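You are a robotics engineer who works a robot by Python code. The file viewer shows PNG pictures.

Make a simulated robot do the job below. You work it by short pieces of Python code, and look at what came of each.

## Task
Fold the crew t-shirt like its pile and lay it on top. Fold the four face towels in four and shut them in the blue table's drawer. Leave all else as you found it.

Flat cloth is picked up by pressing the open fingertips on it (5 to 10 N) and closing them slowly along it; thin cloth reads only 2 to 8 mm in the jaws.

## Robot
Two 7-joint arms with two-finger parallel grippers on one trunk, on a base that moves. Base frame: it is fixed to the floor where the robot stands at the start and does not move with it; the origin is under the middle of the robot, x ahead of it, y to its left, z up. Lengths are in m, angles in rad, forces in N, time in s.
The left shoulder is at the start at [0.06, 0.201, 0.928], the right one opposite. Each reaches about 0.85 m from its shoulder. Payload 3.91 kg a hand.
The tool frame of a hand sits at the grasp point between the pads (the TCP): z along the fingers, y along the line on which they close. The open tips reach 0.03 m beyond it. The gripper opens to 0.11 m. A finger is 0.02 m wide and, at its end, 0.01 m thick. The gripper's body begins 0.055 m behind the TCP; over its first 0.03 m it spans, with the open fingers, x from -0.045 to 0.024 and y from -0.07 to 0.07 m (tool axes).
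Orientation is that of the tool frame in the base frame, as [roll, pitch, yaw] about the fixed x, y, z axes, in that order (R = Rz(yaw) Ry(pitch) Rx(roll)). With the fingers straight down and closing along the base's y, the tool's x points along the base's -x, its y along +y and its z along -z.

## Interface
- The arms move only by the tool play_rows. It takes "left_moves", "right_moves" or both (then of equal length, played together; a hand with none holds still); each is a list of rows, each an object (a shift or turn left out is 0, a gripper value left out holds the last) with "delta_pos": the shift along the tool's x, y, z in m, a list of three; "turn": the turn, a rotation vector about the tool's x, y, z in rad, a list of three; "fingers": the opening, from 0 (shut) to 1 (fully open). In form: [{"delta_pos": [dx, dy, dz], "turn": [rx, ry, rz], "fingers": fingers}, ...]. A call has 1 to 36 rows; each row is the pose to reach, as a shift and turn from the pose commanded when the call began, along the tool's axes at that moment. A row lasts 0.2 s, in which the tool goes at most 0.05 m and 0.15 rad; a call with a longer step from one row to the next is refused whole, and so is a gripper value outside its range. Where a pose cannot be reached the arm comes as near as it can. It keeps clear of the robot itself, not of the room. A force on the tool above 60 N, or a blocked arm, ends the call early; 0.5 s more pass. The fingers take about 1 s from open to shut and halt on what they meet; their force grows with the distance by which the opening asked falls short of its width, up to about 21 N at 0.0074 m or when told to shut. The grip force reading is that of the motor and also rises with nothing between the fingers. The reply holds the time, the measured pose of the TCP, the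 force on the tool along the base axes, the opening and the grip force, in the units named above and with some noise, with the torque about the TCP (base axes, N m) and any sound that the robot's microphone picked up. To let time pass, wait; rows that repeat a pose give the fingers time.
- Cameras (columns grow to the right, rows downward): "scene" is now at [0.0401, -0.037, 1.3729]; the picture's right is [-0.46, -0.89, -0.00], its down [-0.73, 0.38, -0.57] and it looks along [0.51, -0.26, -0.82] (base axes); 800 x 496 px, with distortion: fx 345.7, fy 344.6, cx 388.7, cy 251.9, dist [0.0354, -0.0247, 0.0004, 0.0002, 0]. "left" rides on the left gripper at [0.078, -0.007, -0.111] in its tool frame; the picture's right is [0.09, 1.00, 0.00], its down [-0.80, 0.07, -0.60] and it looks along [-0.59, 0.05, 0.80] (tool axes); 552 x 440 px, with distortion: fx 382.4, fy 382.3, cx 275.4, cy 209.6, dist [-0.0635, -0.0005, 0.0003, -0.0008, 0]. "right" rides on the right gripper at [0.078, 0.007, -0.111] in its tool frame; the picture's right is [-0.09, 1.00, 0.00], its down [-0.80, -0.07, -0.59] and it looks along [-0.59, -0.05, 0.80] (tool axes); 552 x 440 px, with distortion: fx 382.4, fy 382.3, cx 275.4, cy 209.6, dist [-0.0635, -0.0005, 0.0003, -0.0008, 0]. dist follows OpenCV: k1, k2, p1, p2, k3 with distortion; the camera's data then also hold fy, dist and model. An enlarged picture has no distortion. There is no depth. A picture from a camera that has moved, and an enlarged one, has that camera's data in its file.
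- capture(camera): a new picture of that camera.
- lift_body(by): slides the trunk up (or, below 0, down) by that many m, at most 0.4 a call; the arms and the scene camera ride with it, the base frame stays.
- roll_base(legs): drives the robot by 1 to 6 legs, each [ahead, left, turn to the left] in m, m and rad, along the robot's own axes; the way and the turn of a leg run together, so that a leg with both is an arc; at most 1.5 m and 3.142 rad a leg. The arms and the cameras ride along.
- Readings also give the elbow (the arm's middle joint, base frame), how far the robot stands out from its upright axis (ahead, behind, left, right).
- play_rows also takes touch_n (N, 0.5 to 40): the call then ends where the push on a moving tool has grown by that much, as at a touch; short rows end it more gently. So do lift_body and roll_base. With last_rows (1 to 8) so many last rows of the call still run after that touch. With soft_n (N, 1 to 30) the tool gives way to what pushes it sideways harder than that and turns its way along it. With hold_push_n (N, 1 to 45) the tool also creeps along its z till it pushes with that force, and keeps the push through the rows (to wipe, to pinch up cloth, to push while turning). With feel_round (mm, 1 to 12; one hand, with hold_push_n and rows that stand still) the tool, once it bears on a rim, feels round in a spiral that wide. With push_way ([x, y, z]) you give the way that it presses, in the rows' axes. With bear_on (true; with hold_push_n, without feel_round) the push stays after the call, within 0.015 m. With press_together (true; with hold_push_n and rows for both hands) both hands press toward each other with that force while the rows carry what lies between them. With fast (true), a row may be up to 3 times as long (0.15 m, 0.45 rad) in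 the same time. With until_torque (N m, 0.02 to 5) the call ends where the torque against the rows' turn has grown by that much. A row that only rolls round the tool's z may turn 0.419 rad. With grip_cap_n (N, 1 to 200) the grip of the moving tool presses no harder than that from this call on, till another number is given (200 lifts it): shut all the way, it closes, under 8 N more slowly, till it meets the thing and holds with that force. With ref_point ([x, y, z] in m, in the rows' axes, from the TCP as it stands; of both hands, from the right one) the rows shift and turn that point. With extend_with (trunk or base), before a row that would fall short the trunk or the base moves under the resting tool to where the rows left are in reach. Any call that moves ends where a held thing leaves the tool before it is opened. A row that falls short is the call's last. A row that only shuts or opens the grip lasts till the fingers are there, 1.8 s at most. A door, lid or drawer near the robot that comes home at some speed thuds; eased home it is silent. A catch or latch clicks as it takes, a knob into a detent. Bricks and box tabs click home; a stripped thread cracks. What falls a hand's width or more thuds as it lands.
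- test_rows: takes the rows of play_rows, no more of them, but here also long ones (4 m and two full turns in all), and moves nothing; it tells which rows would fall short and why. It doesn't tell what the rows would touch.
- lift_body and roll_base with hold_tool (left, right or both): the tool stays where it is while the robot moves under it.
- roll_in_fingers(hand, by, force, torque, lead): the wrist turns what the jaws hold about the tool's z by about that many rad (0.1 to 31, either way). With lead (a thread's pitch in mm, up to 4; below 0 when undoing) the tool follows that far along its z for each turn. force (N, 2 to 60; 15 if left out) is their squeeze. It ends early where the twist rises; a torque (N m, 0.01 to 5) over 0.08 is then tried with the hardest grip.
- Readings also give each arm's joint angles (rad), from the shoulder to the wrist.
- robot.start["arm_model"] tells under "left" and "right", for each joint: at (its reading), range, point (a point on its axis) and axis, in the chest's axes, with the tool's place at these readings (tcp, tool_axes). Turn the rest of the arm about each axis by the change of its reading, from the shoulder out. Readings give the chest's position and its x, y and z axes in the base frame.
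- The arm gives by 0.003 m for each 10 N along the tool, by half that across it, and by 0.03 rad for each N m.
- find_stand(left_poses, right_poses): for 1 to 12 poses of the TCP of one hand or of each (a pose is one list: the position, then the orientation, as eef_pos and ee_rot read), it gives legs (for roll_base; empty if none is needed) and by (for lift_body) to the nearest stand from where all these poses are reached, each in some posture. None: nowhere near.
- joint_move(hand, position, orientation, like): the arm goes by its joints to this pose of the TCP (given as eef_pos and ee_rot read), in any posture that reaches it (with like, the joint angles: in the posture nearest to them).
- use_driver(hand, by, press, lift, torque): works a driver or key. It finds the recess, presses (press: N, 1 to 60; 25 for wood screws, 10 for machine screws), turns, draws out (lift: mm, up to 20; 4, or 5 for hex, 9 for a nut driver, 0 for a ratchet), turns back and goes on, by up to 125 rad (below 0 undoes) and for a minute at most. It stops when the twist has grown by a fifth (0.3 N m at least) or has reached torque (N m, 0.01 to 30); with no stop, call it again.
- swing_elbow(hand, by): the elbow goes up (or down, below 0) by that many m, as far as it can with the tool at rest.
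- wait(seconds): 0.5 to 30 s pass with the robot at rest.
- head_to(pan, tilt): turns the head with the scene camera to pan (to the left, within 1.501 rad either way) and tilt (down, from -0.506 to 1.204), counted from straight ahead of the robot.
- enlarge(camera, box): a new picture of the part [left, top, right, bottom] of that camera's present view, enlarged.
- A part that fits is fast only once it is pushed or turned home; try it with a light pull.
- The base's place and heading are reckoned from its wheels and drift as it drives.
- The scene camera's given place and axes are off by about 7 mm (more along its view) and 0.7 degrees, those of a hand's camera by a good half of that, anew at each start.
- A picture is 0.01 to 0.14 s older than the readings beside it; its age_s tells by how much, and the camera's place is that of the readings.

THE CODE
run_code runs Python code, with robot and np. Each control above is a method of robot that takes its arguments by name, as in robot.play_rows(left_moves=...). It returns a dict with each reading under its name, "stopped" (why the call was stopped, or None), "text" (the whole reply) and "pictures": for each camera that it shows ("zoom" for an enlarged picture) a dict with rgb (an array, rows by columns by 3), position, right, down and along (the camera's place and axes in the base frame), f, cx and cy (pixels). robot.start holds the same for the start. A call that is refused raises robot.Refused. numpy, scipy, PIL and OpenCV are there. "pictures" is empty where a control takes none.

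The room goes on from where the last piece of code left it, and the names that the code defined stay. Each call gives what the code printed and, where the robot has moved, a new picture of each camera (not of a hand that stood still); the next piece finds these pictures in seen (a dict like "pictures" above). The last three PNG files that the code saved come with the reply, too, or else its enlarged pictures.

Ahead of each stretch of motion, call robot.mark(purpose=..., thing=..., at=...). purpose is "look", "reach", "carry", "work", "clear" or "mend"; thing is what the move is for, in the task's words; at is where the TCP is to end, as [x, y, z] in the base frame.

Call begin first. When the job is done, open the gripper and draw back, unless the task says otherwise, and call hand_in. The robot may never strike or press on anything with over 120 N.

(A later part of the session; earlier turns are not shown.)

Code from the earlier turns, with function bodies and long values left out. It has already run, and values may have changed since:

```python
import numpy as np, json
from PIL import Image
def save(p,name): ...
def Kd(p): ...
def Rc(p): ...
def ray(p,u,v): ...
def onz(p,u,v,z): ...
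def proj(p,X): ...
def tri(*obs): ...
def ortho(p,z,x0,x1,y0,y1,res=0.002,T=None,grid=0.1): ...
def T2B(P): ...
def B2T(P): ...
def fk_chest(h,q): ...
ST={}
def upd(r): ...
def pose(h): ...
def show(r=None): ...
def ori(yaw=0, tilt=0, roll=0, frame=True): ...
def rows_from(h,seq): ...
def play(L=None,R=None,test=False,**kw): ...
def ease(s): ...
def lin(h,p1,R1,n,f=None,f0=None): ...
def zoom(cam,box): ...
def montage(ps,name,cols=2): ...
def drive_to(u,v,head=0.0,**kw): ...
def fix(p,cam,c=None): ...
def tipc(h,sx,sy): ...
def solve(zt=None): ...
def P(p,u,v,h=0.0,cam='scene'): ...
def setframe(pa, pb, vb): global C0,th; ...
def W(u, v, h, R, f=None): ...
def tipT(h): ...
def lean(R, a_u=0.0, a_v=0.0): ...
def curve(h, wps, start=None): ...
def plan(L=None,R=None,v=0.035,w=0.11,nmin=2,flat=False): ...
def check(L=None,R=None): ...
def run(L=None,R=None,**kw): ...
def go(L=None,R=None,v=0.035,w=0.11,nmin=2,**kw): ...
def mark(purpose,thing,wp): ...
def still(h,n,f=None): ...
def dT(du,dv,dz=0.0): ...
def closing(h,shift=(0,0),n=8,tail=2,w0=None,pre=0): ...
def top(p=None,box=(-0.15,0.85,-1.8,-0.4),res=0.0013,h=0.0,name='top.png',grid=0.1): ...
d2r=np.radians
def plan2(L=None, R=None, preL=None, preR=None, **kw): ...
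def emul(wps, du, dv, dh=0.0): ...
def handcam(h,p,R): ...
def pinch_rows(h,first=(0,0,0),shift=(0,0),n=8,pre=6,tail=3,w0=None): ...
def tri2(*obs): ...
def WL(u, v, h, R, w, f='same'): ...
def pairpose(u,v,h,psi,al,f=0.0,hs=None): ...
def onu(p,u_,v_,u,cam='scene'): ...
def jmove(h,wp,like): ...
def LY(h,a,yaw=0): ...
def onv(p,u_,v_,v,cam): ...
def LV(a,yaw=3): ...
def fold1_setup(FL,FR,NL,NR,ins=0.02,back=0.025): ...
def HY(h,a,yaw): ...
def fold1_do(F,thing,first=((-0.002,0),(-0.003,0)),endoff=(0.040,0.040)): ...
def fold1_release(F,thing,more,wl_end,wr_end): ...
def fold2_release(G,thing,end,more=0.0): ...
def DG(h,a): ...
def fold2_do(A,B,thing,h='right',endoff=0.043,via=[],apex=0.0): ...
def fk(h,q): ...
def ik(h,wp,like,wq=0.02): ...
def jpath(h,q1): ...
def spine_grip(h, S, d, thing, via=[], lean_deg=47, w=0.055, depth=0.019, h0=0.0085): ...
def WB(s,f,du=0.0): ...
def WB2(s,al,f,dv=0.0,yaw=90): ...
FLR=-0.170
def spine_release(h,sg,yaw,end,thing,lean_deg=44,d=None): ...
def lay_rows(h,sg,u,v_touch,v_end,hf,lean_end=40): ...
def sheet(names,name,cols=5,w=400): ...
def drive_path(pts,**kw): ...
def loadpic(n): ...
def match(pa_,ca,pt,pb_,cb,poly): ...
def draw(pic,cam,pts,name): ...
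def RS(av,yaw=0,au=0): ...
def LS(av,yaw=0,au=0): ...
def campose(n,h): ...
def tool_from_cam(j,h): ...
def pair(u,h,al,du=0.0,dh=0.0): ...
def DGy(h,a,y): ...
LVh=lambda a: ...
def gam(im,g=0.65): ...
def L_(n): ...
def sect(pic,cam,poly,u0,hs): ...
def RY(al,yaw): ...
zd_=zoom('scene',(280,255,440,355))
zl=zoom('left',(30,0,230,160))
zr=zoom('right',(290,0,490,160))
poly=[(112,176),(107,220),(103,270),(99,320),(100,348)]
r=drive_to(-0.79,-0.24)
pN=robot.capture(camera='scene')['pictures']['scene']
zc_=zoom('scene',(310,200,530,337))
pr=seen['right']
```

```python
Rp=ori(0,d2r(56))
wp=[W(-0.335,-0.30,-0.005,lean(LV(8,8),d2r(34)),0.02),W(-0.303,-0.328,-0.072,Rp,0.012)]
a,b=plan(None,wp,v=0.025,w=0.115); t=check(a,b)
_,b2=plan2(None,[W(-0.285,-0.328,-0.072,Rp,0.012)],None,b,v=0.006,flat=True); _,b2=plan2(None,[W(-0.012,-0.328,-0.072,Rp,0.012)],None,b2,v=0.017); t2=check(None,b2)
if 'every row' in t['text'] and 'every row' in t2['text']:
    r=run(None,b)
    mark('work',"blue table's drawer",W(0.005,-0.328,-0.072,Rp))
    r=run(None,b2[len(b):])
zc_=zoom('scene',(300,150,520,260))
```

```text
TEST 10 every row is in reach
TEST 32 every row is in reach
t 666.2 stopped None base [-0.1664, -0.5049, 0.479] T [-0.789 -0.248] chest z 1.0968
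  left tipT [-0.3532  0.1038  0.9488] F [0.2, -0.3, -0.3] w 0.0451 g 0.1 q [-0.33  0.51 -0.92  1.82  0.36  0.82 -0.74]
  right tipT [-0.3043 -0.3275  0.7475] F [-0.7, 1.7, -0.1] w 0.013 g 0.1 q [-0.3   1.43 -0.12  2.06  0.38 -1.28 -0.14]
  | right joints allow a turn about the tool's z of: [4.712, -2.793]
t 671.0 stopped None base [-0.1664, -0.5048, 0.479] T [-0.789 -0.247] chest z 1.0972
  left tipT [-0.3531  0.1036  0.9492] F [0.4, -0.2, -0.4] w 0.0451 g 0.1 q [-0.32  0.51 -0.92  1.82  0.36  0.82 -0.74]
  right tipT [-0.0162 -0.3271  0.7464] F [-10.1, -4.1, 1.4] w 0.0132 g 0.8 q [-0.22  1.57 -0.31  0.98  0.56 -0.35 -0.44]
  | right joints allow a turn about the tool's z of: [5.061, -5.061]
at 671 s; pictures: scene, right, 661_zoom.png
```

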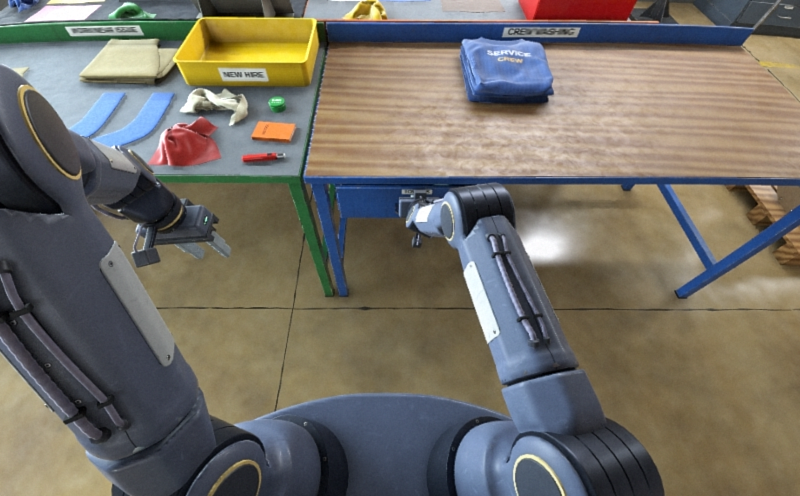

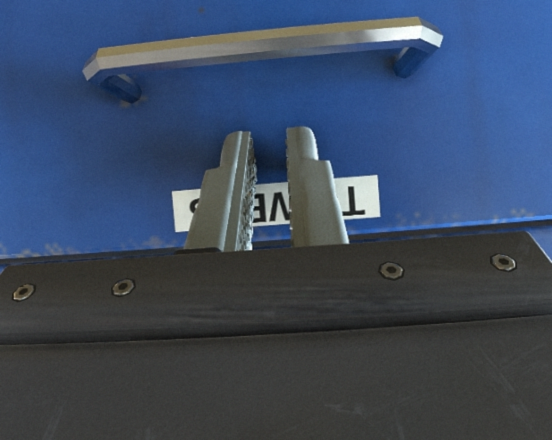

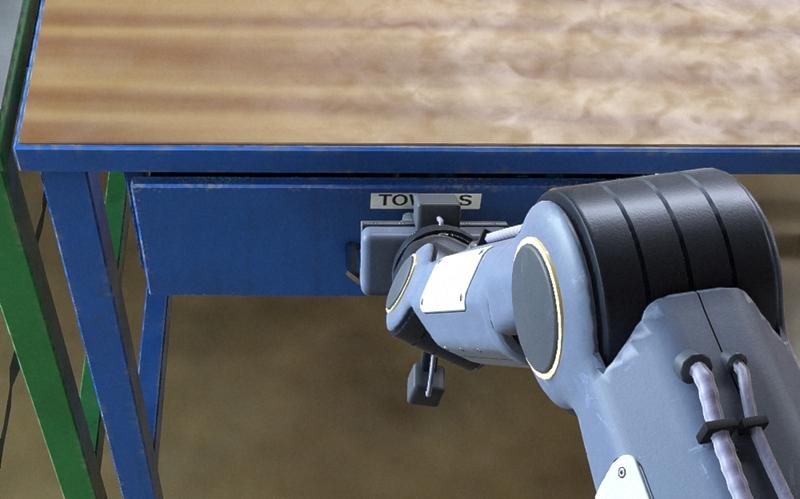

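```python
rows=[W(-0.012+0.003*i,-0.328,-0.072,Rp,None) for i in range(1,13)]
t=check(None,rows)
if 'every row' in t['text']: r=run(None,rows,touch_n=11)
zc_=zoom('scene',(300,150,520,260))
```

```text
TEST 12 every row is in reach
t 673.3 stopped stopped in row 9 (right hand): the force on the tool changed by as much as was asked; the commanded pose now lies on the row's line, as far along as the tool got base [-0.1662, -0.5047, 0.481] T [-0.789 -0.247] chest z 1.0972
  left tipT [-0.3528  0.1038  0.949 ] F [0.2, -0.2, -0.2] w 0.0451 g 0.0 q [-0.32  0.51 -0.92  1.82  0.36  0.82 -0.74]
  right tipT [ 0.0074 -0.3273  0.7465] F [-4.5, 0.3, 1.1] w 0.013 g 0.1 q [-0.22  1.62 -0.38  0.84  0.66 -0.26 -0.49]
  | right joints allow a turn about the tool's z of: [5.061, -5.236]
  | heard: click
  | stopped in row 9 (right hand): the force on the tool changed by as much as was asked; the commanded pose now lies on the row's line, as far along as the tool got
at 673 s; pictures: scene, right, 665_zoom.png
```

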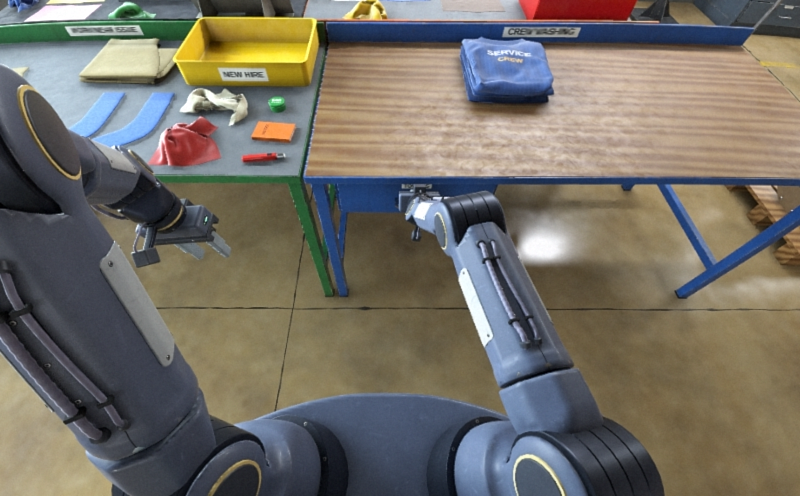

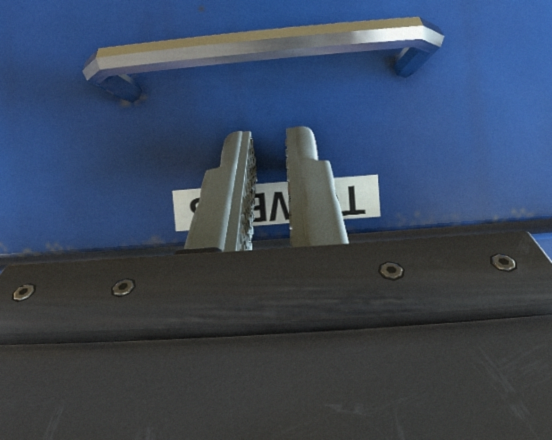

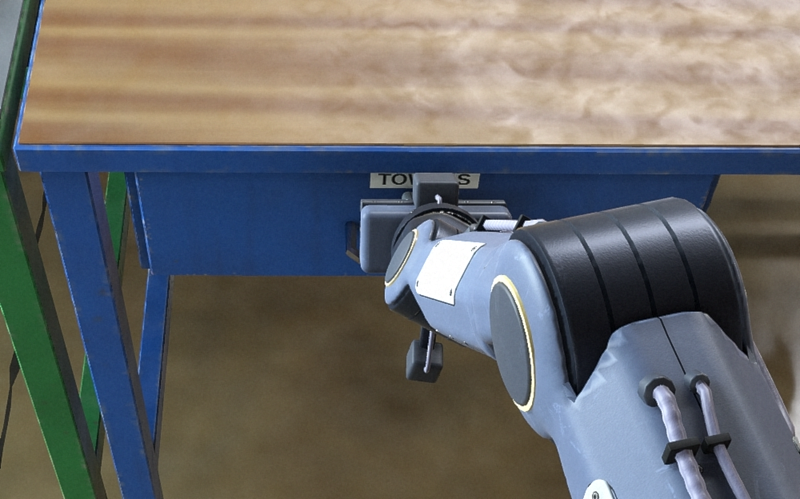

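```python
wp=[W(-0.06,-0.335,-0.055,Rp,0.03),W(-0.18,-0.42,0.0,ori(0,d2r(52)),0.08),W(-0.25,-0.56,0.06,ori(0,d2r(48)),0.11)]
wl_=[(pose('left')[0],pose('left')[1],f) for f in(0.55,0.8,1.0)]
mark('clear',"blue table's drawer",wp[-1])
a,b=plan(wl_,wp,v=0.03); t=check(a,b)
if 'every row' in t['text']: r=run(a,b)
z1=zoom('scene',(300,150,520,260)); z2=zoom('scene',(440,28,573,111)); z3=zoom('scene',(60,10,330,178))
montage([z1,z2,z3,L_('322_zoom')],'m3.png',2)
```

```text
TEST 15 every row is in reach
t 676.8 stopped None base [-0.1664, -0.5048, 0.481] T [-0.789 -0.247] chest z 1.0972
  left tipT [-0.3532  0.1032  0.9491] F [0.2, -0.2, -0.1] w 0.1081 g 0.0 q [-0.32  0.51 -0.92  1.82  0.36  0.83 -0.74]
  right tipT [-0.25   -0.5617  0.8796] F [-0.9, 1.6, -0.1] w 0.1077 g 0.0 q [ 0.25  0.66 -0.19  2.08 -0.33 -0.52 -0.14]
  | left joints allow a turn about the tool's z of: [2.793, -4.363]
  | right joints allow a turn about the tool's z of: [5.76, -4.712]
at 677 s; pictures: scene, right, left, m3.png
```

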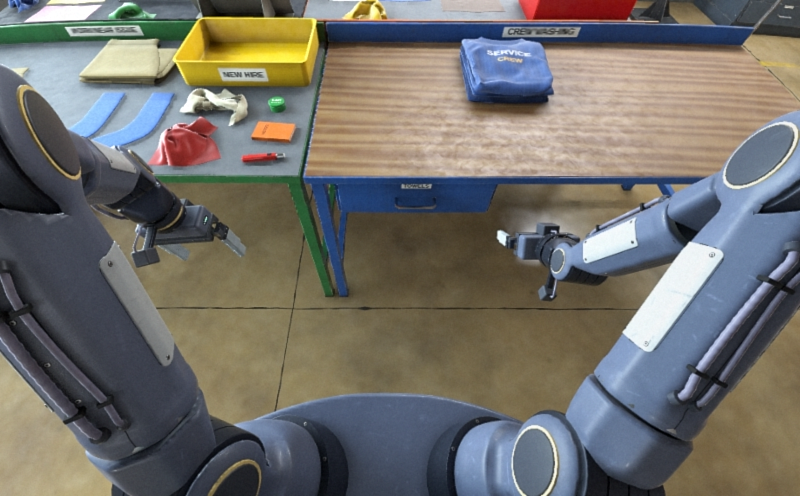

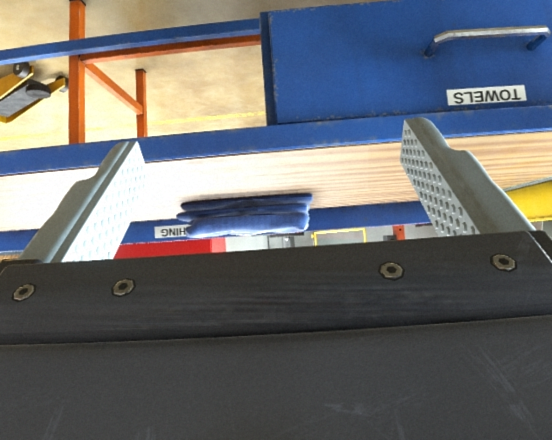

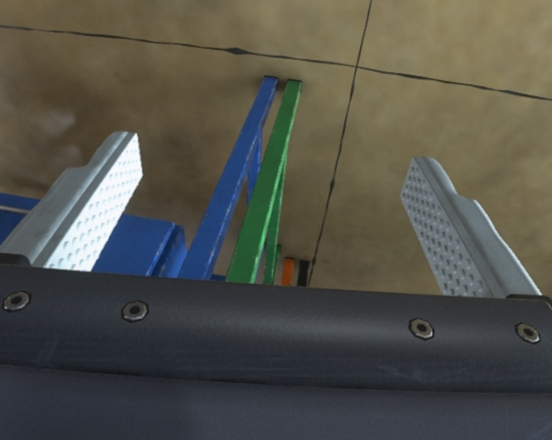

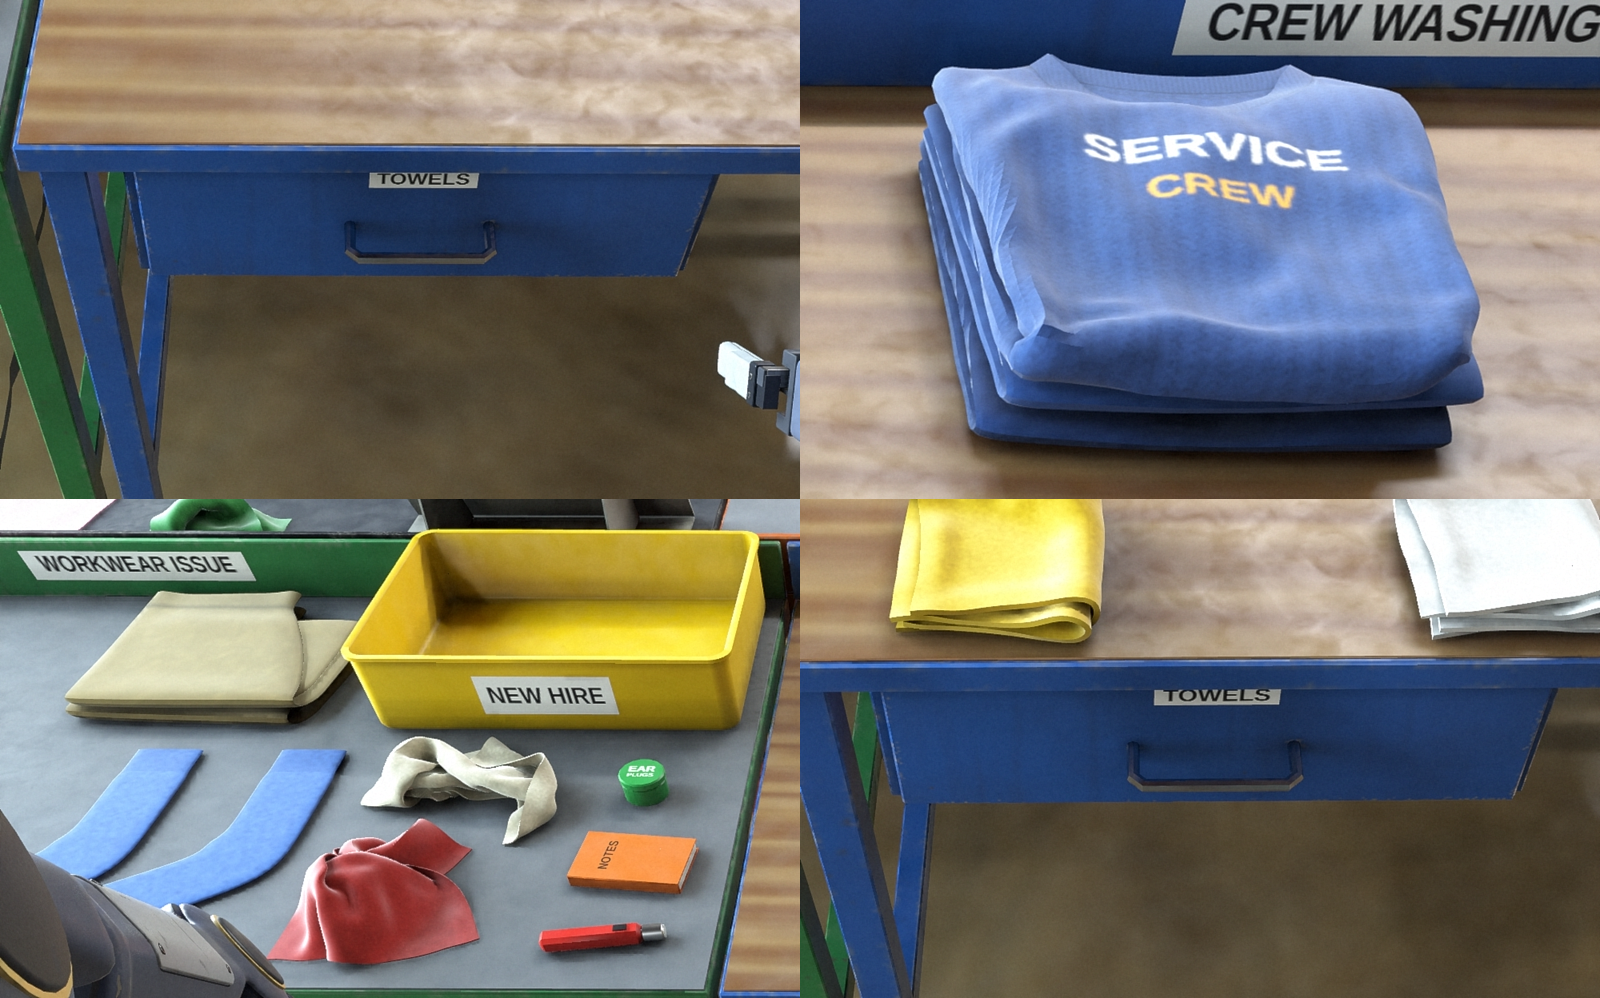

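Request:
hand_in()

```text
Handed in.
```

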